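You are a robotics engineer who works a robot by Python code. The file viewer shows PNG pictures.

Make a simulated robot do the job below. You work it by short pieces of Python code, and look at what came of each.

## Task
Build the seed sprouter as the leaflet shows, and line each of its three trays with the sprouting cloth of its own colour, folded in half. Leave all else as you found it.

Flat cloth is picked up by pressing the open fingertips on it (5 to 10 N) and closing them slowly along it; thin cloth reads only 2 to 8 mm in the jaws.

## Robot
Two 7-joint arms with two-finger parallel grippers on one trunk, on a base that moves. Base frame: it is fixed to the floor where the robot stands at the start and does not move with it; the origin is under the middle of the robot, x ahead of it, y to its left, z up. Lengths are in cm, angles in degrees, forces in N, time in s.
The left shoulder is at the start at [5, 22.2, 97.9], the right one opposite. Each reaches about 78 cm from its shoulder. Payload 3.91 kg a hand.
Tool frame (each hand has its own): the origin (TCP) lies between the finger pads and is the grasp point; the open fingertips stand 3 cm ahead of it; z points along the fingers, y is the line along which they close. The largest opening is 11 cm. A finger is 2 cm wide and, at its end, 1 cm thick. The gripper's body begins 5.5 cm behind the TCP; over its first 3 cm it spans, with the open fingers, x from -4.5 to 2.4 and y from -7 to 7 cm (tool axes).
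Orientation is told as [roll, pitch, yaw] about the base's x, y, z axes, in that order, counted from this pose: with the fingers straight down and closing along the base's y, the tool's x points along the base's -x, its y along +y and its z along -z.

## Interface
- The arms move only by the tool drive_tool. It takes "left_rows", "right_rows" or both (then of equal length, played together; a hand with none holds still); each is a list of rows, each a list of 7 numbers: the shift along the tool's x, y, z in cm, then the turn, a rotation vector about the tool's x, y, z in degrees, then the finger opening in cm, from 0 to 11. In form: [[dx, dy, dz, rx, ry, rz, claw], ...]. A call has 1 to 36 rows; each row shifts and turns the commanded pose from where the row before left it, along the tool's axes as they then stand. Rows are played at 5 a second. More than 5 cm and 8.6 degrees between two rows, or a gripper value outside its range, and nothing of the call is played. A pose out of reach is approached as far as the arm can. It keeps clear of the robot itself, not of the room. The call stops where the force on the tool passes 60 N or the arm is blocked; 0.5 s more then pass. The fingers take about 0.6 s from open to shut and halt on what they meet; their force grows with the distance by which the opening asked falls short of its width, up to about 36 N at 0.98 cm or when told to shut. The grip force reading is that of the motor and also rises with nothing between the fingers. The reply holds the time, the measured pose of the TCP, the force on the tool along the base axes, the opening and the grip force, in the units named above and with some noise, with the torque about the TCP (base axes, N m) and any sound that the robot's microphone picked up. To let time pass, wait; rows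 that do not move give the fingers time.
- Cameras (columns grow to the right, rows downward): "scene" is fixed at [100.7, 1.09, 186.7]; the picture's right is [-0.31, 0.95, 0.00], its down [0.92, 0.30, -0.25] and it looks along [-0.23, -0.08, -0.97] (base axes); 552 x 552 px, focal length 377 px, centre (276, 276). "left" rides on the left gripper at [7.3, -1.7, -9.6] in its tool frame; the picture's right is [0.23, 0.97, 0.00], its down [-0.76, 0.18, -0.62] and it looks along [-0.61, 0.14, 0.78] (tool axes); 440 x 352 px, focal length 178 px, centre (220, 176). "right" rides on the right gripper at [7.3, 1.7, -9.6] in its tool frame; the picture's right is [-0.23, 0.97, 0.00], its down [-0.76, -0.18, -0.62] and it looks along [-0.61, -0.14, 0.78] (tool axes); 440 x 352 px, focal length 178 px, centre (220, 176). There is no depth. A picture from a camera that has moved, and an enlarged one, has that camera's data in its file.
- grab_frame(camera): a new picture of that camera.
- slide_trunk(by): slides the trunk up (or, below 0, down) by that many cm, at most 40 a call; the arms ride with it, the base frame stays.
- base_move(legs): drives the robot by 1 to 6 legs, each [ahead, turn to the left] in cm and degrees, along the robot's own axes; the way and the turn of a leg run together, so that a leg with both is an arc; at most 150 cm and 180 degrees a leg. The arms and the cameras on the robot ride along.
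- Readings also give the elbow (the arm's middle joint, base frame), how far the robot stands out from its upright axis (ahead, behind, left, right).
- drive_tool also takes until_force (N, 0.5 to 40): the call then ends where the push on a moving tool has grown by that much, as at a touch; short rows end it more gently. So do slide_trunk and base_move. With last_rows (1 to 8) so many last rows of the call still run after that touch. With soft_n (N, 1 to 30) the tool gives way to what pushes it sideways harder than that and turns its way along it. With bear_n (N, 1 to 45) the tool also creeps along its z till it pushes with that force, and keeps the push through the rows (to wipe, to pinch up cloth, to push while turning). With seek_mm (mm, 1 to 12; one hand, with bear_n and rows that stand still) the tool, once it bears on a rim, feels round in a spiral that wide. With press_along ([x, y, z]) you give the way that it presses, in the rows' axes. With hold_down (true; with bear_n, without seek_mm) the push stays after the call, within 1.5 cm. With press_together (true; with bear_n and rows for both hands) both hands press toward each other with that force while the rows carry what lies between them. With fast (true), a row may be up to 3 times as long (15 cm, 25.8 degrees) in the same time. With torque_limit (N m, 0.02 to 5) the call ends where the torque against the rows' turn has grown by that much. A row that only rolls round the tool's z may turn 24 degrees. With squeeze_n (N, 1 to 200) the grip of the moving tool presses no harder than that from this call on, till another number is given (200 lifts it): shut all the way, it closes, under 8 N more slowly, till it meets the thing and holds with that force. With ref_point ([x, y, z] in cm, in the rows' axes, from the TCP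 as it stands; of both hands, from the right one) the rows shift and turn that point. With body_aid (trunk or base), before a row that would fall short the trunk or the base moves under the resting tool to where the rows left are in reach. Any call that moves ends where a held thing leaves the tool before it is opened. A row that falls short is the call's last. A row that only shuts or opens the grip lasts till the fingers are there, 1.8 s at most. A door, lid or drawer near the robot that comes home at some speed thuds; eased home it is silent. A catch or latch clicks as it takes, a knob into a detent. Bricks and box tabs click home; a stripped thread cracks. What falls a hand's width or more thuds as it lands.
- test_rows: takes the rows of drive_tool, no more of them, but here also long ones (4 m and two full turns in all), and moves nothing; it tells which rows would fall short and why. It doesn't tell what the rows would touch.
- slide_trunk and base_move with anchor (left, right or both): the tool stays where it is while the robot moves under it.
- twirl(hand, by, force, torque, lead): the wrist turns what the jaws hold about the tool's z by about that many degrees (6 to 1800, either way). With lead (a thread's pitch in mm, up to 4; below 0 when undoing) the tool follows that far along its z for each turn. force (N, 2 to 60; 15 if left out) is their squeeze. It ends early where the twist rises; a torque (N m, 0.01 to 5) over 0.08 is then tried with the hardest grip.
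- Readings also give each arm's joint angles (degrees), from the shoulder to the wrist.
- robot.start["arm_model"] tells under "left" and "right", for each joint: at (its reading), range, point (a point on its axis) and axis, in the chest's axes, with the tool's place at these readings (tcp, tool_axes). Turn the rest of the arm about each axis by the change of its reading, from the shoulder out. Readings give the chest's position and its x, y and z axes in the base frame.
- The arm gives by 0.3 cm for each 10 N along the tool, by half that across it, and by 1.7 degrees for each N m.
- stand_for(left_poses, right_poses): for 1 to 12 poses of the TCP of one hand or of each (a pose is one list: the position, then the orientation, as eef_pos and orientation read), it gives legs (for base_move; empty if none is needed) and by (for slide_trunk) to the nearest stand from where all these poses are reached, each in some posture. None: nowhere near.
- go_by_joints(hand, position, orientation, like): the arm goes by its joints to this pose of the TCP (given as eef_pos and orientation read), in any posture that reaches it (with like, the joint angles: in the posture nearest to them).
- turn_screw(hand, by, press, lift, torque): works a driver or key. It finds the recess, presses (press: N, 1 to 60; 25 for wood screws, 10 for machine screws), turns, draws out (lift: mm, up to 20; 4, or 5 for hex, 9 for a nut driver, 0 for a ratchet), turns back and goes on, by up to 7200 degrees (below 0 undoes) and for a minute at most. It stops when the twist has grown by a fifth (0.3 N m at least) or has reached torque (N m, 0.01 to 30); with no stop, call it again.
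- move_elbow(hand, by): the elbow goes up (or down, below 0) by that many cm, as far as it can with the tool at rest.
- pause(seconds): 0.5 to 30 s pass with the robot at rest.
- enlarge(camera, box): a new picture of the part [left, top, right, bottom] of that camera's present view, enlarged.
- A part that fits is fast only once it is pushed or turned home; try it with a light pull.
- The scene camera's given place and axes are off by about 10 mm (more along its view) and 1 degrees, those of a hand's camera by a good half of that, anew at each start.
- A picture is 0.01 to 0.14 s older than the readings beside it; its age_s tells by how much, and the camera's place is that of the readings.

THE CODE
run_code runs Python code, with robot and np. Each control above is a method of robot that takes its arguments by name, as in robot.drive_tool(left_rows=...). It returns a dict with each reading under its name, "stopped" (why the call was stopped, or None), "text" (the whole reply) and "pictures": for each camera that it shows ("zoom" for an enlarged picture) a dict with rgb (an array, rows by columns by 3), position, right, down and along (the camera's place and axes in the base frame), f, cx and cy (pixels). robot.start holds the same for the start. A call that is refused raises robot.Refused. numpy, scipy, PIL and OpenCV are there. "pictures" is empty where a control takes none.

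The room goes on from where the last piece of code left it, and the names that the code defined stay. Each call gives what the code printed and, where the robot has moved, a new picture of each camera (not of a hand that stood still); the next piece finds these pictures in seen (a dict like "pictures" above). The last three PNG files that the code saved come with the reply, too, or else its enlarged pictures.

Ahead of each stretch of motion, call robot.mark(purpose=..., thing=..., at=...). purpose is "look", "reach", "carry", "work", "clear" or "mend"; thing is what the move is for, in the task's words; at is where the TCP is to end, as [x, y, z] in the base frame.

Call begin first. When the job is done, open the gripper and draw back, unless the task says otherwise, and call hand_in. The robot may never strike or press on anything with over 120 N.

Request:
begin()

```text
The code runs in /workdir/runs/start0.
time: 0.0
left_eef_pos: [33.91, 4.28, 109.49]
left_orientation: [0.0, 0.0, 0.1]
left_contact_force: [0.0, 0.0, 0.0]
left_wrist_torque: [0.0, 0.0, 0.0]
left_opening: 11.0
left_finger_force: 0.1
left_joint angles: [151.6, 16.2, -110.8, 85.5, -32.5, 97.2, -118.3]
left_elbow: [19.5, 28.7, 123.2]
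right_eef_pos: [30.53, -26.45, 102.33]
right_orientation: [0.2, 0.1, -0.1]
right_contact_force: [0.0, 0.0, 0.0]
right_wrist_torque: [0.0, 0.0, 0.0]
right_opening: 11.0
right_finger_force: 0.0
right_joint angles: [-8.1, 126.9, 40.5, 114.8, -44.1, 96.9, -135.9]
right_elbow: [9.2, -45.2, 116.4]
trunk travel left (down, up): [-22.1, 26.1]
robot x, y, heading: [0.08, -0.37, -0.1]
stands out: [38.0, 29.0, 36.0, 53.0]
chest position: [0.0, -0.01, 97.95]
chest axes: [[1.0, 0.0, 0.0], [0.0, 1.0, 0.0], [0.0, 0.0, 1.0]]
at 0 s; pictures: scene, right, left
```

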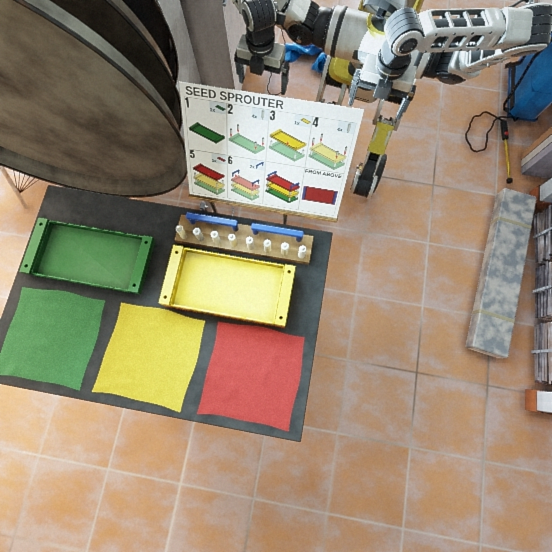

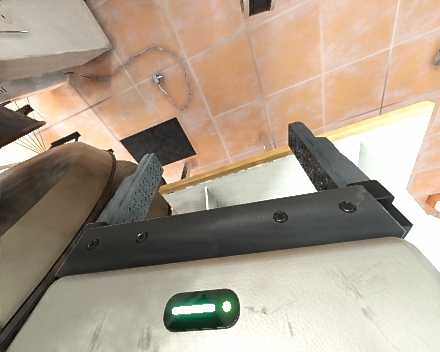

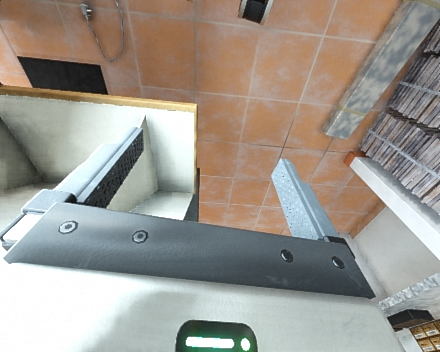

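```python
import numpy as np
from PIL import Image
print(robot.start.keys())
print(robot.start['arm_model'])
for k,v in robot.start['pictures'].items():
    print(k, {a:b for a,b in v.items() if a!='rgb'})
r=robot.enlarge(camera='scene', box=[175,70,375,230])
print(r['text'])
r=robot.enlarge(camera='scene', box=[150,190,330,340])
r=robot.enlarge(camera='scene', box=[0,180,180,340])
```

```text
dict_keys(['stopped', 'text', 'time', 'left_eef_pos', 'left_orientation', 'left_contact_force', 'left_wrist_torque', 'left_opening', 'left_finger_force', 'left_joint angles', 'left_elbow', 'right_eef_pos', 'right_orientation', 'right_contact_force', 'right_wrist_torque', 'right_opening', 'right_finger_force', 'right_joint angles', 'right_elbow', 'trunk travel left (down, up)', 'robot x, y, heading', 'stands out', 'chest position', 'chest axes', 'pictures', 'arm_model'])
{'left': {'at': [151.56, 16.19, -110.82, 85.52, -32.5, 97.21, -118.28], 'range': [[-66.0, 170.0], [-23.0, 147.0], [-147.0, 147.0], [2.0, 144.0], [-164.0, 164.0], [-115.0, 115.0], [-172.0, 172.0]], 'point': [[5.0, 15.78, 0.0], [5.0, 22.22, 0.0], [9.08, 24.71, 7.54], [19.48, 28.73, 25.25], [24.67, 21.38, 28.08], [33.9, 4.28, 30.54], [33.9, 4.28, 25.04]], 'axis': [[0.0, -1.0, 0.0], [-0.8793, 0.0, 0.4763], [-0.4574, -0.2788, -0.8444], [0.7747, 0.3414, -0.5323], [-0.4711, 0.8731, -0.1257], [0.88, 0.475, 0.0009], [-0.0008, -0.0003, 1.0]], 'slides': [False, False, False, False, False, False, False], 'tcp': [33.91, 4.28, 11.54], 'tool_axes': [[-1.0, -0.0013, -0.0008], [-0.0013, 1.0, 0.0003], [0.0008, 0.0003, -1.0]]}, 'right': {'at': [-8.09, 126.88, 40.5, 114.83, -44.07, 96.87, -135.91], 'range': [[-66.0, 170.0], [-23.0, 147.0], [-147.0, 147.0], [2.0, 144.0], [-164.0, 164.0], [-115.0, 115.0], [-172.0, 172.0]], 'point': [[5.0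, -15.78, 0.0], [5.0, -22.22, 0.0], [5.75, -29.37, 5.31], [9.16, -45.25, 18.5], [16.59, -40.02, 21.03], [30.58, -26.51, 23.38], [30.56, -26.49, 17.88]], 'axis': [[0.0, -1.0, 0.0], [-0.9901, 0.0, 0.1406], [0.0844, -0.7999, 0.5942], [-0.5575, 0.4563, 0.6935], [0.7141, 0.6896, 0.1203], [-0.695, 0.719, 0.0042], [-0.0025, 0.0034, -1.0]], 'slides': [False, False, False, False, False, False, False], 'tcp': [30.53, -26.45, 4.38], 'tool_axes': [[-1.0, 0.0011, 0.0025], [0.0011, 1.0, 0.0034], [-0.0025, 0.0034, -1.0]]}}
scene {'position': array([100.7 ,   1.09, 186.7 ]), 'right': array([-0.3075,  0.9515,  0.    ]), 'down': array([ 0.9223,  0.2981, -0.246 ]), 'along': array([-0.2341, -0.0757, -0.9693]), 'f': 377.0, 'cx': 276.0, 'cy': 276.0, 'age_s': 0.085}
right {'position': array([ 23.16, -24.81, 111.99]), 'right': array([0.229 , 0.9734, 0.0025]), 'down': array([ 0.7634, -0.1811,  0.6201]), 'along': array([ 0.604 , -0.14  , -0.7845]), 'f': 178.0, 'cx': 220.0, 'cy': 176.0, 'age_s': 0.091}
left {'position': array([ 26.72,   2.46, 119.04]), 'right': array([-2.277e-01,  9.738e-01,  3.000e-04]), 'down': array([0.7617, 0.178 , 0.6231]), 'along': array([ 0.6067,  0.1421, -0.7821]), 'f': 178.0, 'cx': 220.0, 'cy': 176.0, 'age_s': 0.107}
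2.76 times; it has an f, cx and cy of its own
at 0 s; pictures: 002_zoom.png, 003_zoom.png, 004_zoom.png
```

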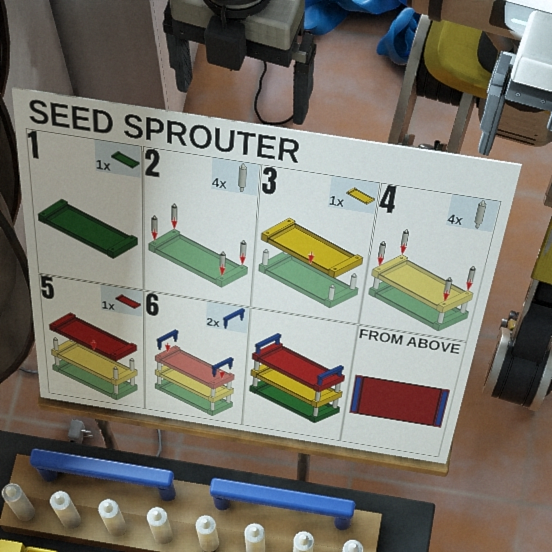

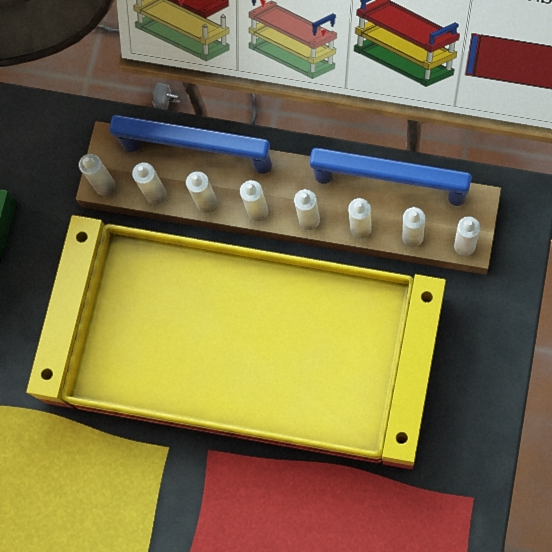

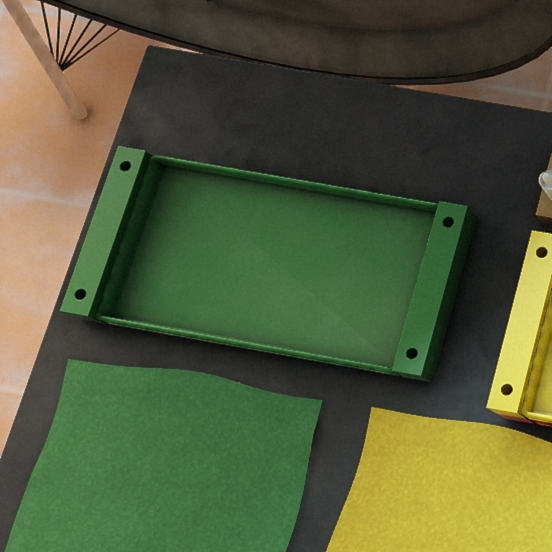

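```python
r=robot.enlarge(camera='scene', box=[180,90,272,182])
r=robot.enlarge(camera='scene', box=[262,100,354,192])
r=robot.enlarge(camera='scene', box=[183,140,275,232])
```

```text
at 0 s; pictures: 005_zoom.png, 006_zoom.png, 007_zoom.png
```

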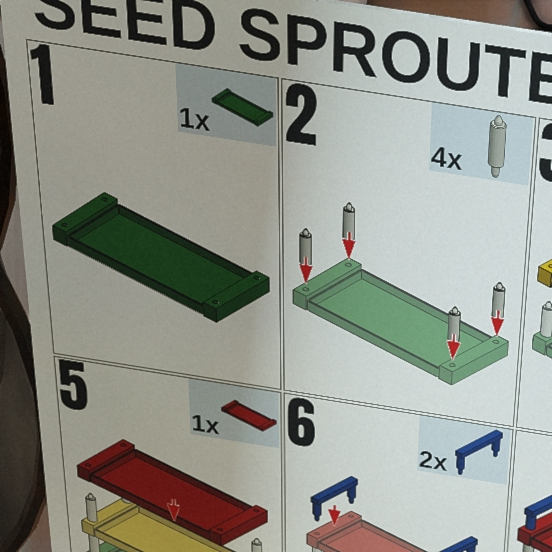

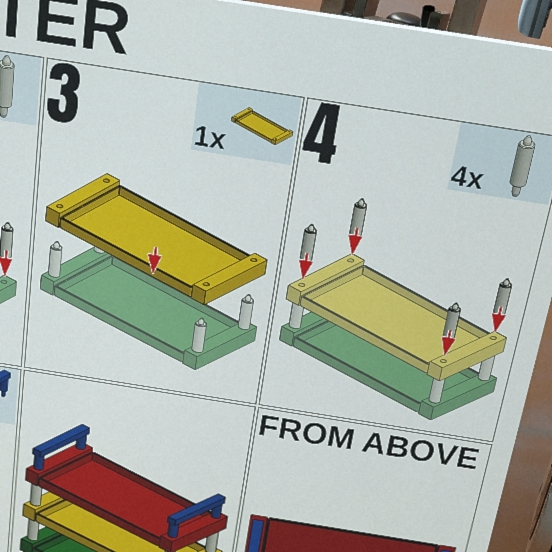

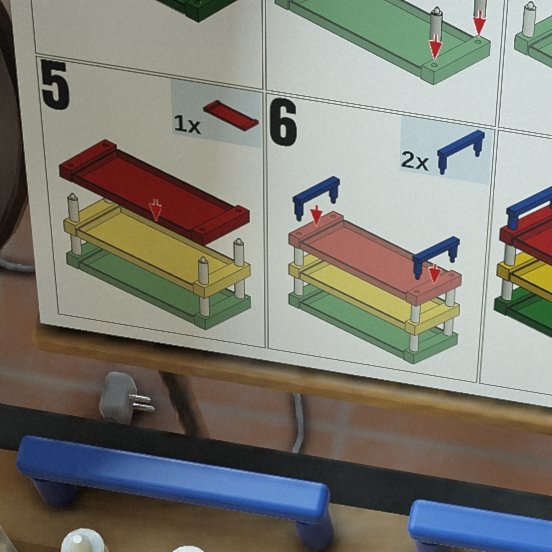

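```python
r=robot.enlarge(camera='scene', box=[255,140,347,232])
r=robot.enlarge(camera='scene', box=[165,195,257,287])
r=robot.enlarge(camera='scene', box=[235,200,327,292])
```

```text
at 0 s; pictures: 008_zoom.png, 009_zoom.png, 010_zoom.png
```

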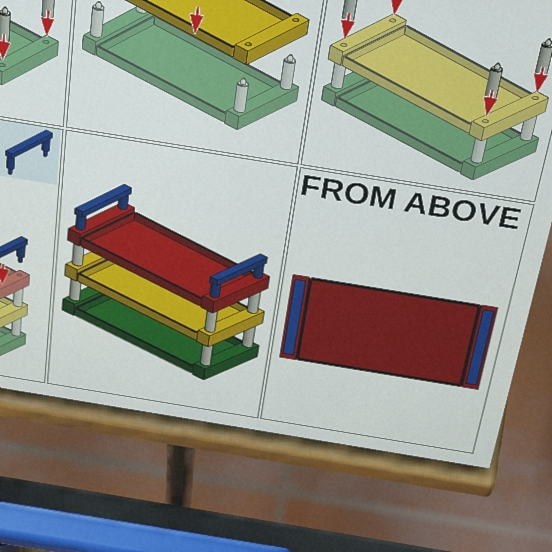

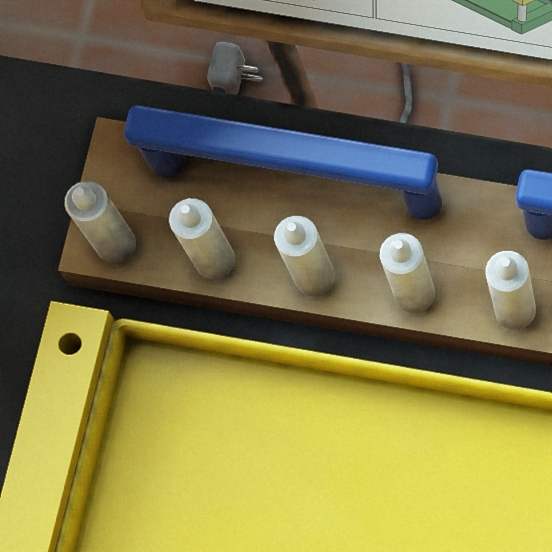

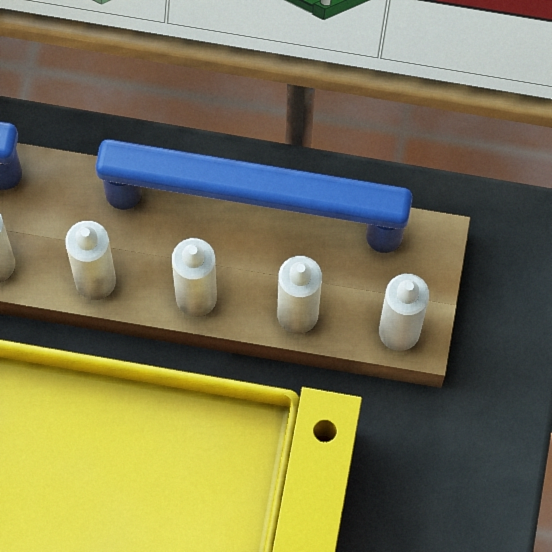

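```python
r=robot.enlarge(camera='scene', box=[180,0,420,240])
r=robot.enlarge(camera='left', box=[0,40,260,260])
r=robot.enlarge(camera='right', box=[130,60,440,260])
```

```text
at 0 s; pictures: 011_zoom.png, 012_zoom.png, 013_zoom.png
```

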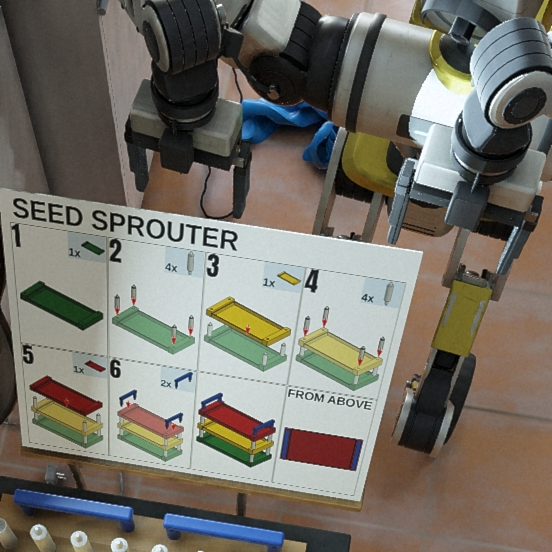

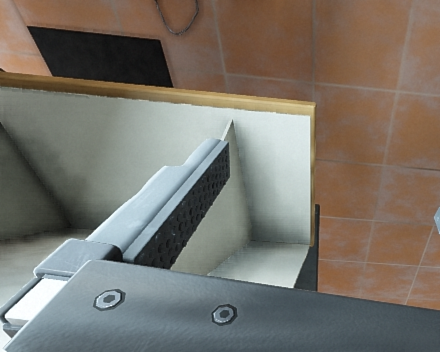

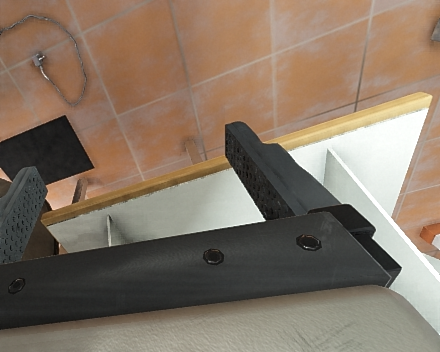

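```python
def ray(p,u,v):
    d=np.array(p['along'])+ (u-p['cx'])/p['f']*np.array(p['right'])+(v-p['cy'])/p['f']*np.array(p['down'])
    return np.array(p['position'],float), d/np.linalg.norm(d)
def onz(p,u,v,z):
    o,d=ray(p,u,v); return o+d*(z-o[2])/d[2]
def tri(obs):
    A=np.zeros((3,3));b=np.zeros(3)
    for p,u,v in obs:
        o,d=ray(p,u,v); M=np.eye(3)-np.outer(d,d); A+=M;b+=M@o
    X=np.linalg.solve(A,b)
    res=[np.linalg.norm(np.cross(X-ray(p,u,v)[0],ray(p,u,v)[1])) for p,u,v in obs]
    return X,np.round(res,2)
def proj(p,X):
    d=np.array(X,float)-np.array(p['position'])
    z=d@np.array(p['along'])
    return np.array([p['cx']+p['f']*(d@np.array(p['right']))/z, p['cy']+p['f']*(d@np.array(p['down']))/z])
np.set_printoptions(precision=2,suppress=True)
S0=robot.start['pictures']['scene'];L0=robot.start['pictures']['left'];R0=robot.start['pictures']['right']
zl=robot.enlarge(camera='left', box=[150,85,250,245])['pictures']['zoom']
zs=robot.enlarge(camera='scene', box=[290,170,370,250])['pictures']['zoom']
zr=robot.enlarge(camera='scene', box=[0,170,340,510])['pictures']['zoom']
for z in (zl,zs,zr): print({a:b for a,b in z.items() if a!='rgb'}, z['rgb'].shape)
```

```text
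{'position': array([ 26.72,   2.46, 119.04]), 'right': array([-0.23,  0.97,  0.  ]), 'down': array([0.76, 0.18, 0.62]), 'along': array([ 0.61,  0.14, -0.78]), 'f': 391.6, 'cx': 264.0, 'cy': 200.2, 'age_s': 0.107} (352, 440, 3)
{'position': array([100.7 ,   1.09, 186.7 ]), 'right': array([-0.31,  0.95,  0.  ]), 'down': array([ 0.92,  0.3 , -0.25]), 'along': array([-0.23, -0.08, -0.97]), 'f': 2601.4, 'cx': -96.6, 'cy': 731.4, 'age_s': 0.085} (552, 552, 3)
{'position': array([100.7 ,   1.09, 186.7 ]), 'right': array([-0.31,  0.95,  0.  ]), 'down': array([ 0.92,  0.3 , -0.25]), 'along': array([-0.23, -0.08, -0.97]), 'f': 612.1, 'cx': 448.1, 'cy': 172.1, 'age_s': 0.085} (552, 552, 3)
at 0 s; pictures: 014_zoom.png, 015_zoom.png, 016_zoom.png
```

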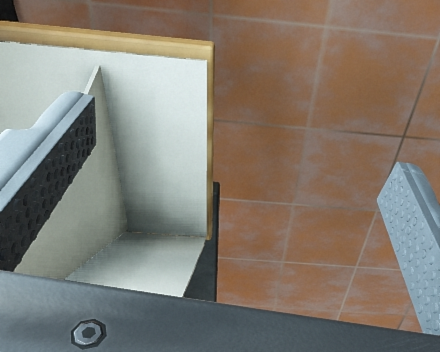

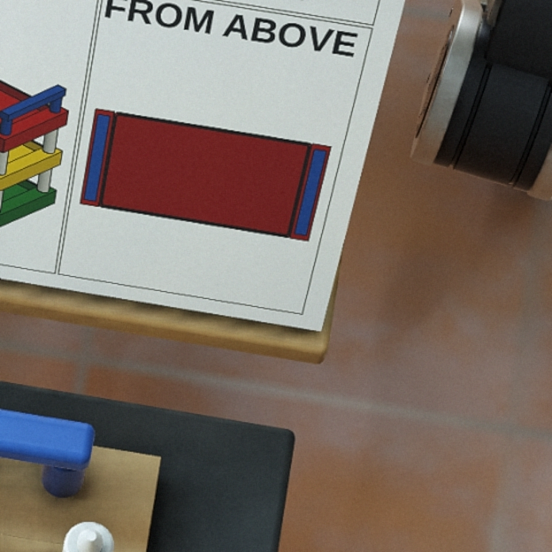

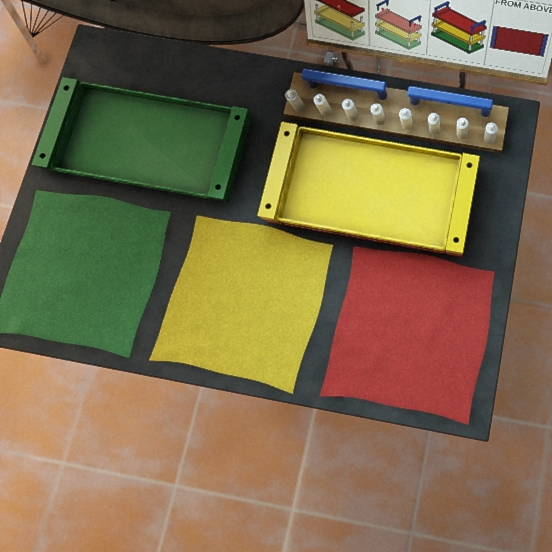

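```python
print('table corner',tri([(zl,220,182),(zs,295,431)]))
print('stand front corner',tri([(zl,212,240),(zs,325,363)]))
print('leaflet bottom corner',tri([(zl,205,238),(zs,322,331)]))
for z in (70,72,74,76):
    print(z,[onz(zr,*p,z)[:2] for p in [(539,102),(489,440),(78,26),(0,347)]])
print('wheel', onz(S0,368,190,0), onz(S0,368,176,8))
print('box', [onz(S0,*p,0)[:2] for p in [(467,347),(505,358),(497,188),(535,197)]])
print('shelf',[onz(S0,*p,0)[:2] for p in [(528,410),(535,380),(535,260)]])
print('floor corners',[onz(S0,*p,0)[:2] for p in [(0,551),(276,551),(551,551),(551,420),(0,400)]])
```

```text
table corner (array([56.34,  4.28, 78.81]), array([0.61, 0.61]))
stand front corner (array([57.13,  4.34, 88.46]), array([0.57, 0.57]))
leaflet bottom corner (array([56.2 ,  3.68, 89.28]), array([0.7, 0.7]))
70 [array([52.91,  4.99]), array([116.85,  13.91]), array([ 66.31, -91.46]), array([129.27, -76.04])]
72 [array([53.73,  4.92]), array([116.57,  13.69]), array([ 66.9 , -89.88]), array([128.78, -74.72])]
74 [array([54.55,  4.86]), array([116.29,  13.47]), array([ 67.49, -88.29]), array([128.29, -73.4 ])]
76 [array([55.37,  4.79]), array([116.02,  13.25]), array([ 68.08, -86.7 ]), array([127.81, -72.07])]
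wheel [-5.52 19.18  0.  ] [-8.76 16.39  8.  ]
box [array([60.96, 86.11]), array([ 60.49, 104.61]), array([-28.21,  85.54]), array([-29.22, 105.96])]
shelf [array([ 80.94, 118.8 ]), array([ 66.33, 119.94]), array([  6.36, 111.17])]
floor corners [array([208.58, -89.09]), array([171.99,  24.13]), array([135.54, 136.93]), array([ 82.07, 129.66]), array([ 153.03, -118.77])]
at 0 s; pictures: none, as the robot has not moved
```

```python
import cv2
ZT=78.8
c1=onz(zr,539,102,ZT);c2=onz(zr,489,440,ZT);c3=onz(zr,78,26,ZT);c4=onz(zr,0,347,ZT)
print(c1,c2,c3,c4,np.linalg.norm(c2-c1),np.linalg.norm(c3-c1))
print(np.degrees(np.arctan2(*(c2-c1)[1::-1])),np.degrees(np.arctan2(*(c1-c3)[1::-1]))-90,np.degrees(np.arctan2(*(c2-c4)[1::-1]))-90)
TH=np.radians(188.1)
EX=np.array([np.cos(TH),np.sin(TH),0]);EY=np.array([-np.sin(TH),np.cos(TH),0]);EZ=np.array([0,0,1.])
O=(c2+ EY*45); O[2]=0
print('O',O)
def W(a,b,z): return O+a*EX+b*EY+z*EZ    # table frame (a depth from front edge, b to the robot's left) -> base
def T(X): X=np.array(X,float)-O; return np.array([X@EX,X@EY,X[2]])
def rect(p,z,a0=-5,a1=70,b0=-50,b1=50,s=10,grid=10):
    aa=np.arange(a1,a0,-1/s);bb=np.arange(b1,b0,-1/s)
    A,B=np.meshgrid(aa,bb,indexing='ij')
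    X=O+A[...,None]*EX+B[...,None]*EY+z*EZ-np.array(p['position'])
    zz=X@np.array(p['along'])
    u=p['cx']+p['f']*(X@np.array(p['right']))/zz;v=p['cy']+p['f']*(X@np.array(p['down']))/zz
    u[zz<=0]=-10
    im=cv2.remap(np.ascontiguousarray(p['rgb']).astype(np.uint8),(u-0.5).astype(np.float32),(v-0.5).astype(np.float32),cv2.INTER_CUBIC)
    if grid:
        ov=im.copy()
        for a in np.arange(np.ceil(a0/grid)*grid,a1,grid):
            y=int(round((a1-a)*s)); cv2.line(ov,(0,y),(im.shape[1],y),(0,255,255),1); cv2.putText(im,'%g'%a,(2,y-2),0,0.4,(255,255,255),1); cv2.putText(ov,'%g'%a,(2,y-2),0,0.4,(255,255,255),1)
        for b in np.arange(np.ceil(b0/grid)*grid,b1,grid):
            x=int(round((b1-b)*s)); cv2.line(ov,(x,0),(x,im.shape[0]),(0,255,255),1); cv2.putText(im,'%g'%b,(x+2,12),0,0.4,(255,255,255),1); cv2.putText(ov,'%g'%b,(x+2,12),0,0.4,(255,255,255),1)
        im=cv2.addWeighted(im,0.7,ov,0.3,0)
    return im
def save(im,name): Image.fromarray(np.asarray(im).astype(np.uint8)).save(name)
save(rect(zr,ZT),'top.png')
```

```text
[56.52  4.7  78.8 ] [115.63  12.95  78.8 ] [ 68.91 -84.48  78.8 ] [127.12 -70.22  78.8 ] 59.6879069222077 90.03749455433534
7.94478468886499 7.910149185267215 7.865354919878342
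O [121.97 -31.6    0.  ]
at 0 s; pictures: top.png
```

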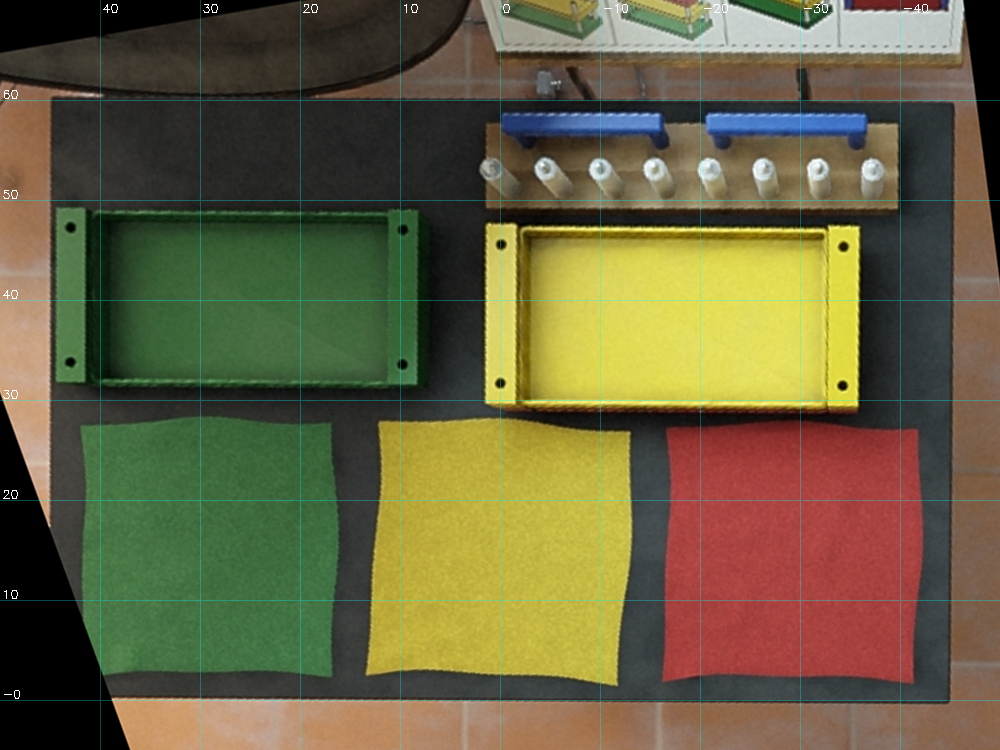

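```python
from scipy.spatial.transform import Rotation as Rot
TH=np.radians(187.9)
EX=np.array([np.cos(TH),np.sin(TH),0]);EY=np.array([-np.sin(TH),np.cos(TH),0])
O=(c2+ EY*45); O[2]=0
RT=np.stack([EX,EY,EZ],1)
R0m=np.diag([-1.,1,-1])
def rpy2R(o): return Rot.from_euler('xyz',o,degrees=True).as_matrix()@R0m
def R2rpy(R): return Rot.from_matrix(R@R0m.T).as_euler('xyz',degrees=True)
print(rpy2R(robot.start['right_orientation']))
def RTt(yaw=0,pitch=0,roll=0):
    # tool orientation in the table frame: yaw about z; pitch>0 leans fingers forward (along the hand's heading)
    return Rot.from_euler('z',yaw,degrees=True).as_matrix()@Rot.from_euler('y',-pitch,degrees=True).as_matrix()@Rot.from_euler('x',roll,degrees=True).as_matrix()@R0m
def pose(a,b,z,yaw=0,pitch=0): return list(map(float,list(W(a,b,z))+list(R2rpy(RT@RTt(yaw,pitch)))))
print(pose(51.5,-36,85))
print(robot.stand_for(right_poses=[pose(51.5,-36,85),pose(51.5,-1,85),pose(15,-30,80)],left_poses=[pose(15,40,80),pose(40,42,81),pose(15,0,80)]))
print(robot.stand_for(right_poses=[pose(51.5,-36,85,0,30),pose(51.5,-1,85,0,30),pose(15,-30,80)],left_poses=[pose(15,40,80),pose(40,42,81,0,30),pose(15,0,80)]))
print(robot.stand_for(right_poses=[pose(15,-12,80)],left_poses=[pose(15,12,80)]))
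r=robot.enlarge(camera='scene', box=[300,0,520,220])
r=robot.enlarge(camera='scene', box=[100,0,320,220])
```

```text
[[-1.  0. -0.]
 [ 0.  1.  0.]
 [ 0.  0. -1.]]
[65.8558301281103, -3.0457548265988805, 85.0, 0.0, 0.0, -172.1]
{'stopped': None, 'text': 'legs: None\nby: None', 'legs': None, 'by': None, 'pictures': {}}
{'stopped': None, 'text': 'legs: None\nby: None', 'legs': None, 'by': None, 'pictures': {}}
{'stopped': None, 'text': 'legs: None\nby: None', 'legs': None, 'by': None, 'pictures': {}}
at 0 s; pictures: scene, 020_zoom.png, 021_zoom.png
```

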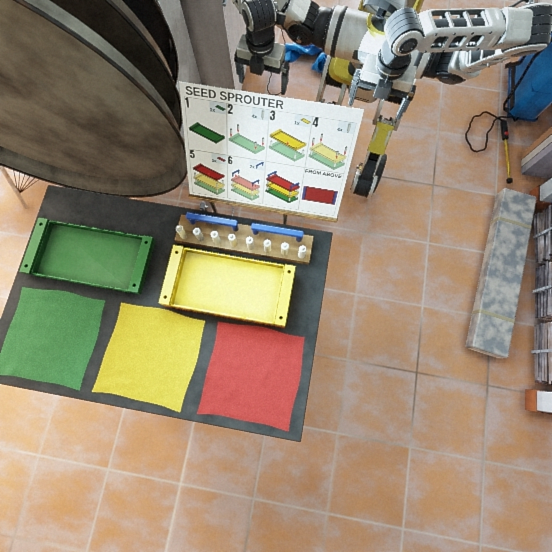

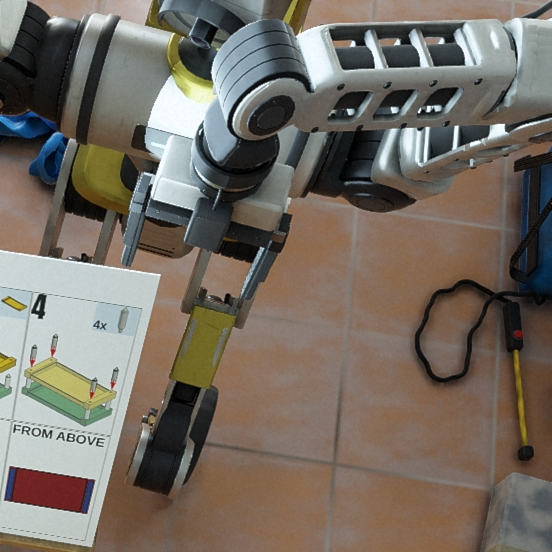

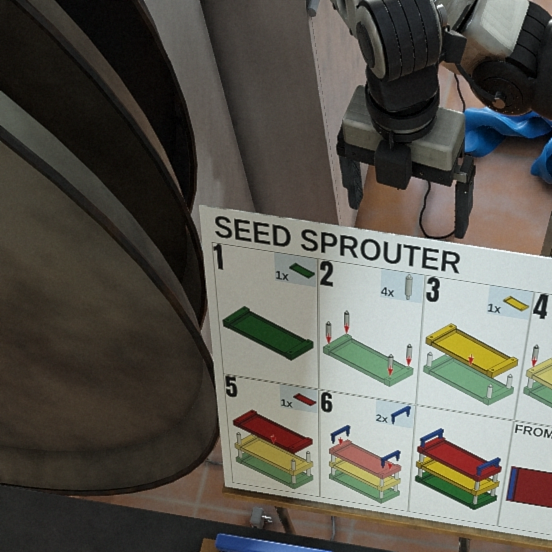

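```python
from scipy.optimize import least_squares
AM=robot.start['arm_model']
def rodr(ax,th):
    K=np.array([[0,-ax[2],ax[1]],[ax[2],0,-ax[0]],[-ax[1],ax[0],0]])
    return np.eye(3)+np.sin(th)*K+(1-np.cos(th))*K@K
AX={h:[np.array(a)/np.linalg.norm(a) for a in AM[h]['axis']] for h in AM}
def fk(h,q,full=False):
    m=AM[h];R=np.eye(3);t=np.zeros(3);pts=[];axs=[]
    for i in range(7):
        p=np.array(m['point'][i]);pts.append(R@p+t);axs.append(R@AX[h][i])
        Ri=rodr(AX[h][i],np.radians(q[i]-m['at'][i]))
        t=t+R@(p-Ri@p);R=R@Ri
    P=R@np.array(m['tcp'])+t;Q=R@np.array(m['tool_axes']).T
    return (P,Q,pts,axs) if full else (P,Q)
def ik(h,P,Q,q0,w=0.002):
    rg=np.array(AM[h]['range'])
    q0=np.clip(q0,rg[:,0]+1e-3,rg[:,1]-1e-3)
    def f(q):
        p,R=fk(h,q)
        return np.r_[p-P,Rot.from_matrix(R@Q.T).as_rotvec()*20,w*(q-q0)]
    s=least_squares(f,q0,bounds=(rg[:,0],rg[:,1]),max_nfev=60)
    return s.x,np.linalg.norm(s.fun[:6])
for h in ('left','right'):
    m=AM[h];pt=np.array(m['point']);print(h,np.linalg.norm(pt[3]-pt[1]),np.linalg.norm(pt[5]-pt[3]))
    qs=np.array(m['at']);
    for e in (2,10,20,40):
        q=qs.copy();q[3]=e;P,Q,pts,_=fk(h,q,True);print(e,np.linalg.norm(pts[5]-pts[1]))
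```

```text
left 29.82638094036888 28.874261895328164
2 58.62542844652614
10 58.689849603458285
20 58.368487457528644
40 56.39929474955466
right 29.831803498950578 28.875913838353235
2 58.63238839674925
10 58.696962855183976
20 58.37574435452124
40 56.40667539350656
at 0 s; pictures: none, as the robot has not moved
```

```python
def sim_legs(p,legs):
    x,y,h=p;h=np.radians(h);out=[]
    for d,t in legs:
        t=np.radians(t)
        if abs(t)<1e-6: x+=d*np.cos(h);y+=d*np.sin(h)
        else:
            R=d/t;x+=R*(np.sin(h+t)-np.sin(h));y-=R*(np.cos(h+t)-np.cos(h));h+=t
        out.append((T([x,y,0])[:2].round(1).tolist(),round(np.degrees(h-TH),1)))
    return out
legs=[[0,68],[15,0],[50,-60],[50,0]]
print(T([0,0,0]),sim_legs((0.08,-0.37,-0.1),legs))
LAST={}
def keep(r):
    for k,v in r.items():
        if k not in('pictures','text'): LAST[k]=v
    return r
keep(robot.start)
robot.mark(purpose='reach',thing='green cloth',at=list(map(float,W(15,30,100))))
r=keep(robot.slide_trunk(by=19));print(r['text'])
if not r['stopped']:
    r=keep(robot.base_move(legs=legs));print(r['text'])
```

```text
[116.31 -48.07   0.  ] [([116.3, -47.7], np.float64(-120.0)), ([108.8, -60.7], np.float64(-120.0)), ([67.4, -84.6], np.float64(-180.0)), ([17.4, -84.6], np.float64(-180.0))]
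time: 2.8
left_eef_pos: [33.94, 4.33, 128.44]
left_orientation: [0.0, 0.0, 0.1]
left_contact_force: [-0.5, -0.2, -1.2]
left_wrist_torque: [0.08, 0.1, -0.06]
left_opening: 11.0
left_finger_force: 0.1
left_joint angles: [151.5, 16.3, -110.8, 85.7, -32.6, 97.1, -118.2]
left_elbow: [19.5, 28.8, 142.2]
right_eef_pos: [30.54, -26.46, 121.26]
right_orientation: [0.2, 0.2, -0.1]
right_contact_force: [0.3, 1.6, -2.1]
right_wrist_torque: [-0.2, 0.07, -0.26]
right_opening: 11.0
right_finger_force: 0.0
right_joint angles: [-8.1, 126.8, 40.4, 115.0, -44.1, 96.8, -135.9]
right_elbow: [9.2, -45.3, 135.4]
trunk travel left (down, up): [-41.1, 7.1]
robot x, y, heading: [0.08, -0.37, -0.1]
stands out: [38.0, 29.0, 36.0, 53.0]
chest position: [0.01, 0.0, 116.97]
chest axes: [[1.0, 0.0, -0.0001], [0.0, 1.0, 0.0], [0.0001, 0.0, 1.0]]
time: 12.3
left_eef_pos: [126.47, 56.77, 128.46]
left_orientation: [0.0, 0.1, 7.0]
left_contact_force: [0.1, -0.7, -0.5]
left_wrist_torque: [0.04, -0.03, 0.11]
left_opening: 11.0
left_finger_force: 0.0
left_joint angles: [151.4, 16.2, -110.6, 85.5, -32.6, 97.3, -118.2]
left_elbow: [109.1, 79.3, 142.2]
right_eef_pos: [126.75, 25.84, 121.26]
right_orientation: [0.2, 0.3, 6.8]
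right_contact_force: [-1.6, 0.5, -1.2]
right_wrist_torque: [-0.1, -0.18, -0.14]
right_opening: 11.0
right_finger_force: 0.1
right_joint angles: [-8.1, 126.8, 40.5, 114.9, -44.1, 96.8, -135.9]
right_elbow: [107.7, 4.6, 135.5]
trunk travel left (down, up): [-41.2, 7.1]
robot x, y, heading: [92.69, 48.43, 7.0]
stands out: [39.0, 29.0, 36.0, 53.0]
chest position: [93.27, 48.44, 116.97]
chest axes: [[0.9928, 0.1201, -0.0014], [-0.1201, 0.9928, -0.0001], [0.0014, 0.0003, 1.0]]
cut short: leg 3
at 12 s; pictures: scene, right, left
```

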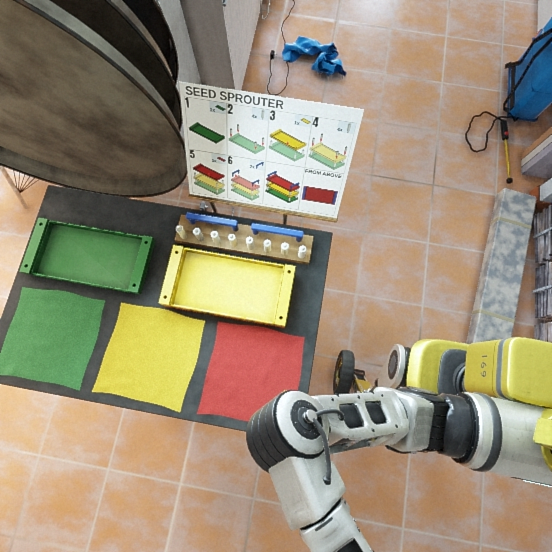

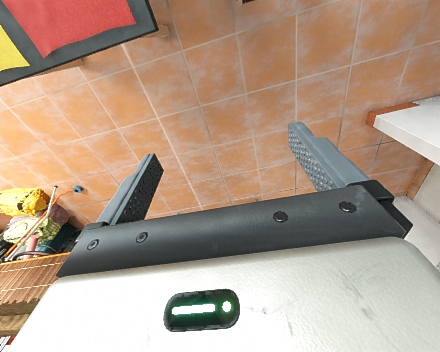

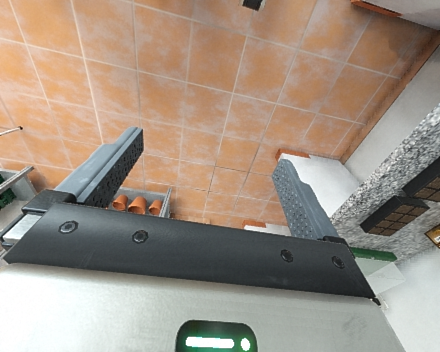

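```python
S1=seen['scene'];R1=seen['right'];L1=seen['left']
zs1=robot.enlarge(camera='scene', box=[312,300,552,540])['pictures']['zoom']
zr1=robot.enlarge(camera='right', box=[0,0,175,140])['pictures']['zoom']
a=rect(R1,0,-200,40,-200,120,s=2.5,grid=40);b=rect(L1,0,-200,40,-200,120,s=2.5,grid=40)
save(np.vstack([a,b]),'floor.png')
save(zs1['rgb'],'zs1.png');save(cv2.resize(zr1['rgb'],None,fx=2,fy=2,interpolation=cv2.INTER_CUBIC),'zr1.png')
```

```text
at 12 s; pictures: floor.png, zs1.png, zr1.png
```

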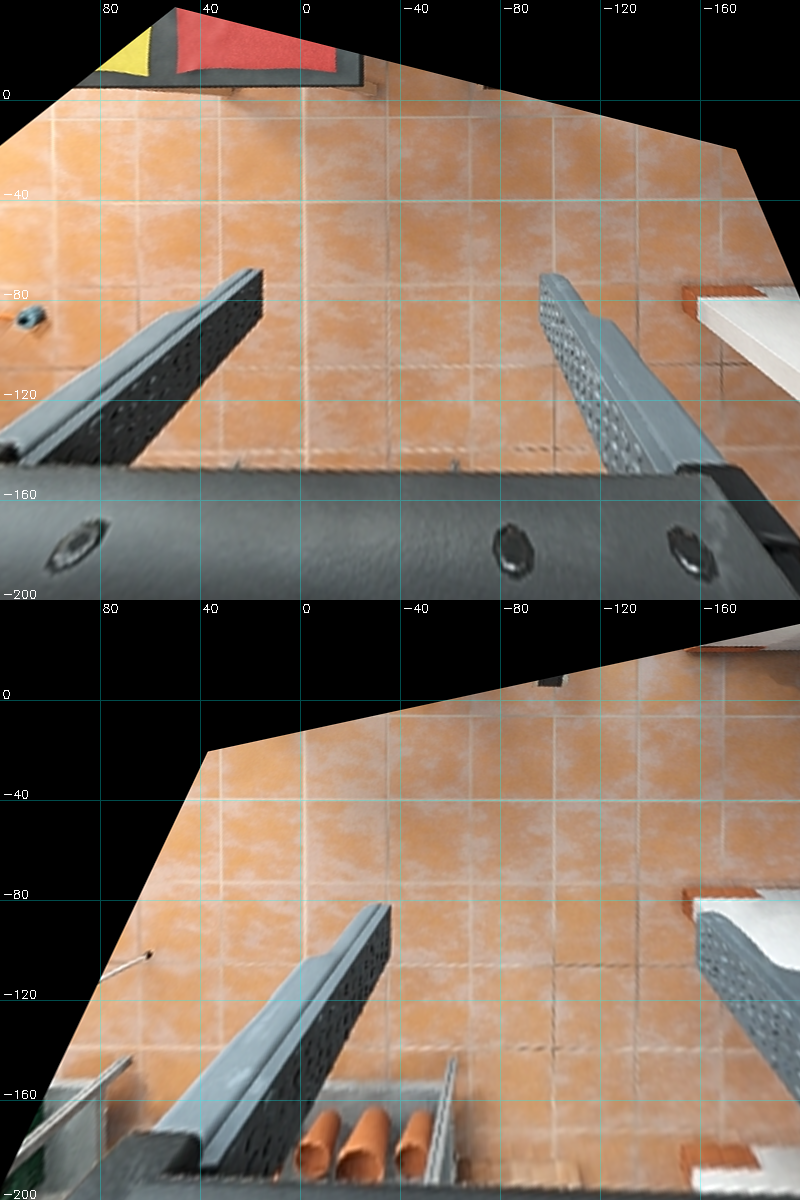

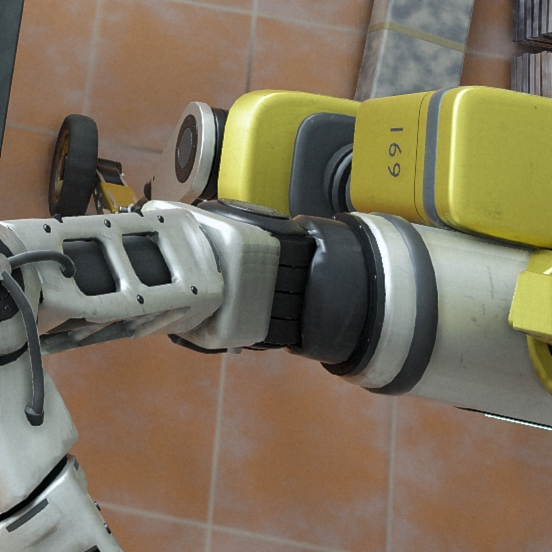

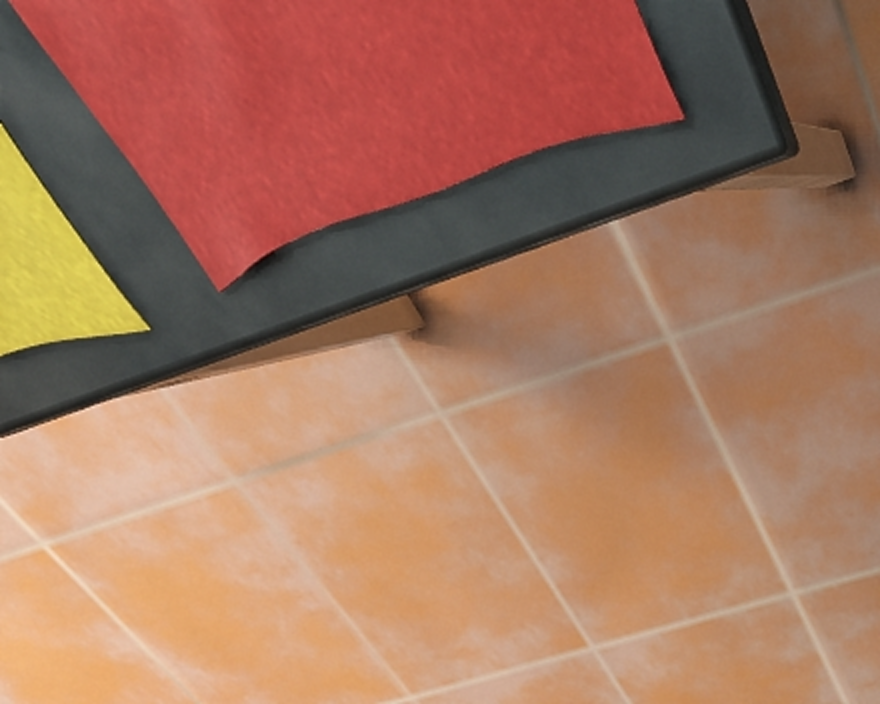

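```python
cp=np.array(LAST['chest position']);ca=np.array(LAST['chest axes'])
for nm,u,v,zz in [('chestfront',540,424,(110,118,125)),('chestfront2',460,408,(110,118,125)),('sh',395,395,(117,)),('back',500,88,(110,120,125)),('hip',260,92,(70,80,90)),('hipfront',230,350,(70,80,90)),('wheelback',78,115,(10,)),('knee',195,103,(50,60))]:
    for z in zz: print(nm,z,(ca@(onz(zs1,u,v,z)-cp)).round(1))
X,res=tri([(zr1,793/2,152/2),(zr,489,440)]);print(T(X),res)
X,res=tri([(zr1,685/2,119/2),(zr,470,424)]);print(T(X),res)
X,res=tri([(zr1,221/2,293/2),(zr,320,396)]);print(T(X),res)
X,res=tri([(zr1,151/2,329/2),(zr,294,393)]);print(T(X),res)
print('legs',T(onz(zr1,855/2,178/2,0)),T(onz(zr1,840/2,130/2,0)),T(onz(zr1,424/2,328/2,0)),T(onz(zr1,400/2,336/2,0)))
print('wheel at start', onz(L0,244,20,5),onz(L0,268,22,5),onz(R0,250,14,5),onz(R0,272,10,5))
r=robot.enlarge(camera='right', box=[200,0,300,80])
r=robot.enlarge(camera='left', box=[200,0,300,80])
```

```text
chestfront 110 [11.9  4.9 -7. ]
chestfront 118 [10.8 -0.6  1. ]
chestfront 125 [ 9.9 -5.5  8. ]
chestfront2 110 [12.  -1.5 -7. ]
chestfront2 118 [10.9 -6.3  1. ]
chestfront2 125 [  9.9 -10.6   8. ]
sh 117 [ 11.  -10.4   0. ]
back 110 [-14.5   1.   -7. ]
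back 120 [-12.4  -5.4   3. ]
back 125 [-11.3  -8.6   8. ]
hip 70 [-16.2  -4.9 -47. ]
hip 80 [-14.7  -8.6 -37. ]
hip 90 [-13.1 -12.3 -27. ]
hipfront 70 [ 16.2  -5.5 -46.9]
hipfront 80 [ 14.9  -9.2 -36.9]
hipfront 90 [ 13.7 -12.8 -27. ]
wheelback 10 [ -13.8  -18.1 -107. ]
knee 50 [-15.6  -7.3 -67. ]
knee 60 [-14.4 -10.3 -57. ]
[ -0.53 -44.79  78.04] [0.5 0.5]
[  1.54 -41.19  79.68] [0.54 0.54]
[  1.4  -16.13  79.46] [0.56 0.56]
[  1.07 -11.82  79.71] [0.62 0.62]
legs [  1.86 -30.37   0.  ] [  6.17 -30.49   0.  ] [ 1.48 27.85  0.  ] [ 1.48 31.37  0.  ]
wheel at start [18.86 12.54  5.  ] [16.91 24.1   5.  ] [19.02 -9.82  5.  ] [19.94 -0.2   5.  ]
at 12 s; pictures: 028_zoom.png, 029_zoom.png
```

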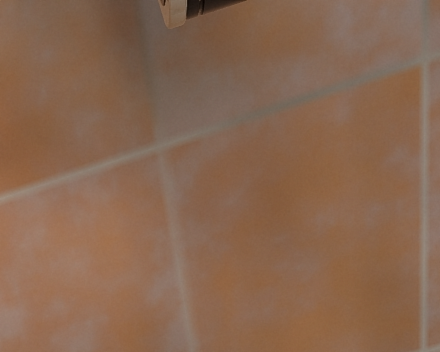

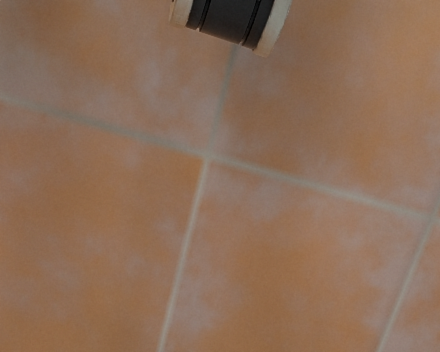

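```python
for uv in [(366,196),(368,190),(370,185)]:
    print(tri([(L0,256,21),(S0,*uv)]))
print('now knee',[ (ca@(onz(L1,253,10,z)-cp)).round(1) for z in (40,45,50,55)])
for nm,u,v in [('thigh low',300+195/2.509,388/2.509),('thigh top',300+212/2.509,305/2.509),('hipR',300+100/2.509,205/2.509),('belly',300+160/2.509,257/2.509),('chest',300+160/2.509,150/2.509),('hipL',300+250/2.509,258/2.509)]:
    o,d=ray(S0,u,v)
    print(nm,[onz(S0,u,v,z).round(1).tolist() for z in (45,50,55,60,70,80,90,100)])
```

```text
(array([20.53, 14.28, 40.33]), array([0.88, 0.88]))
(array([20.98, 13.64, 46.27]), array([1.06, 1.06]))
(array([21.33, 13.19, 50.96]), array([1.26, 1.26]))
now knee [array([ 16.2,  13.7, -76.9]), array([ 16.7,  13.2, -71.9]), array([ 17.2,  12.6, -66.9]), array([ 17.8,  12. , -61.9])]
thigh low [[3.0, 14.6, 45.0], [6.4, 14.2, 50.0], [9.9, 13.7, 55.0], [13.3, 13.2, 60.0], [20.2, 12.2, 70.0], [27.1, 11.3, 80.0], [34.0, 10.3, 90.0], [40.9, 9.4, 100.0]]
thigh top [[-13.6, 13.5, 45.0], [-9.5, 13.1, 50.0], [-5.5, 12.6, 55.0], [-1.5, 12.2, 60.0], [6.6, 11.3, 70.0], [14.7, 10.4, 80.0], [22.7, 9.6, 90.0], [30.8, 8.7, 100.0]]
hipR [[-27.4, -10.4, 45.0], [-22.9, -10.0, 50.0], [-18.3, -9.6, 55.0], [-13.8, -9.2, 60.0], [-4.8, -8.4, 70.0], [4.3, -7.5, 80.0], [13.3, -6.7, 90.0], [22.3, -5.9, 100.0]]
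belly [[-20.2, 2.5, 45.0], [-15.9, 2.5, 50.0], [-11.7, 2.4, 55.0], [-7.4, 2.4, 60.0], [1.1, 2.3, 70.0], [9.7, 2.2, 80.0], [18.2, 2.1, 90.0], [26.7, 2.0, 100.0]]
chest [[-42.1, -3.2, 45.0], [-37.1, -3.1, 50.0], [-32.0, -2.9, 55.0], [-27.0, -2.8, 60.0], [-16.9, -2.5, 70.0], [-6.8, -2.1, 80.0], [3.2, -1.8, 90.0], [13.3, -1.5, 100.0]]
hipL [[-24.8, 17.5, 45.0], [-20.4, 17.0, 50.0], [-16.0, 16.4, 55.0], [-11.5, 15.8, 60.0], [-2.7, 14.6, 70.0], [6.2, 13.5, 80.0], [15.0, 12.3, 90.0], [23.9, 11.2, 100.0]]
at 12 s; pictures: none, as the robot has not moved
```

```python
legs=[[15,0],[70.7,-90],[26,0],[23.3,-89.1]]
print(sim_legs(LAST['robot x, y, heading'],legs))
robot.mark(purpose='reach',thing='green cloth',at=list(map(float,W(15,30,100))))
r=keep(robot.base_move(legs=legs));print(r['text'])
def where():
    x,y,h=LAST['robot x, y, heading'];print('base',T([x,y,0])[:2],round((h-np.degrees(TH)+180)%360-180,2),'chest',T(LAST['chest position']))
    for hd in('left','right'): print(hd,T(LAST[hd+'_eef_pos']),np.round(Rot.from_matrix(RT.T@rpy2R(LAST[hd+'_orientation'])@R0m.T).as_euler('xyz',degrees=True),1),'open',LAST[hd+'_opening'],'grip',LAST[hd+'_finger_force'],'F',RT.T@np.array(LAST[hd+'_contact_force']),'q',LAST[hd+'_joint angles'],'elbow',T(LAST[hd+'_elbow']))
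where()
```

```text
[([2.8, -83.1], np.float64(-180.9)), ([-41.4, -37.4], np.float64(-270.9)), ([-41.0, -11.4], np.float64(-270.9)), ([-26.1, 3.4], np.float64(-360.0))]
time: 22.7
left_eef_pos: [112.92, -38.96, 128.47]
left_orientation: [0.0, 0.0, -171.6]
left_contact_force: [-0.8, 0.6, -0.3]
left_wrist_torque: [-0.05, -0.11, 0.09]
left_opening: 11.0
left_finger_force: 0.1
left_joint angles: [151.3, 16.2, -110.5, 85.5, -32.7, 97.3, -118.1]
left_elbow: [130.7, -61.1, 142.2]
right_eef_pos: [111.83, -8.14, 121.27]
right_orientation: [0.2, 0.2, -171.7]
right_contact_force: [2.1, -1.7, -1.1]
right_wrist_torque: [0.21, 0.45, -0.09]
right_opening: 11.0
right_finger_force: 0.1
right_joint angles: [-8.1, 126.9, 40.5, 115.0, -44.1, 96.7, -135.8]
right_elbow: [130.2, 13.6, 135.5]
trunk travel left (down, up): [-41.2, 7.1]
robot x, y, heading: [145.97, -29.86, -171.6]
stands out: [38.0, 29.0, 36.0, 53.0]
chest position: [145.87, -29.82, 116.97]
chest axes: [[-0.9893, -0.1456, -0.0002], [0.1456, -0.9893, -0.0002], [-0.0002, -0.0002, 1.0]]
cut short: leg 2, 4
base [-24.17   1.57] 0.5 chest [-24.07   1.52 116.97]
left [  9.82   6.04 128.47] [0.  0.  0.5] open 11.0 grip 0.1 F [ 0.71 -0.7  -0.3 ] q [151.3, 16.2, -110.5, 85.5, -32.7, 97.3, -118.1] elbow [ -4.75  30.42 142.2 ]
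right [  6.66 -24.64 121.27] [0.2 0.2 0.4] open 11.0 grip 0.1 F [-1.85  1.97 -1.1 ] q [-8.1, 126.9, 40.5, 115.0, -44.1, 96.7, -135.8] elbow [-14.52 -43.64 135.5 ]
at 23 s; pictures: scene, right, left
```

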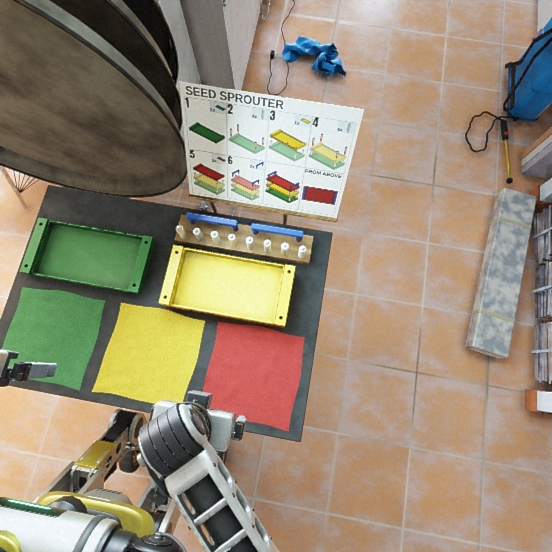

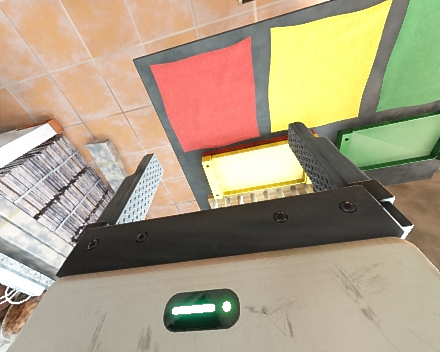

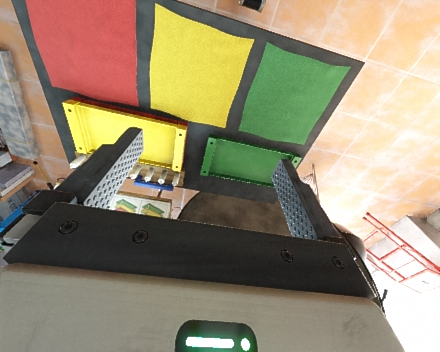

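```python
S2=seen['scene'];R2=seen['right'];L2=seen['left']
def zoom(cam,box):
    return robot.enlarge(camera=cam,box=[float(x) for x in box])['pictures']['zoom']
zs2=zoom('scene',[0,372,180,552])
zl2=zoom('left',[0,0,220,176]);zl2b=zoom('left',[160,0,380,176]);zl2c=zoom('left',[50,85,200,205])
zr2=zoom('right',[125,0,345,176]);zr2b=zoom('right',[190,110,330,222]);zr2c=zoom('right',[260,0,440,180])
def up(p,k=2): return cv2.resize(np.ascontiguousarray(p['rgb']),None,fx=k,fy=k,interpolation=cv2.INTER_CUBIC)
save(up(zs2,1.5),'a.png')
save(np.vstack([up(zl2c),up(zr2b)]),'b.png')
save(np.vstack([rect(L2,ZT,-5,62,s=8),rect(R2,ZT,-5,62,s=8)]),'c.png')
```

```text
at 23 s; pictures: a.png, b.png, c.png
```

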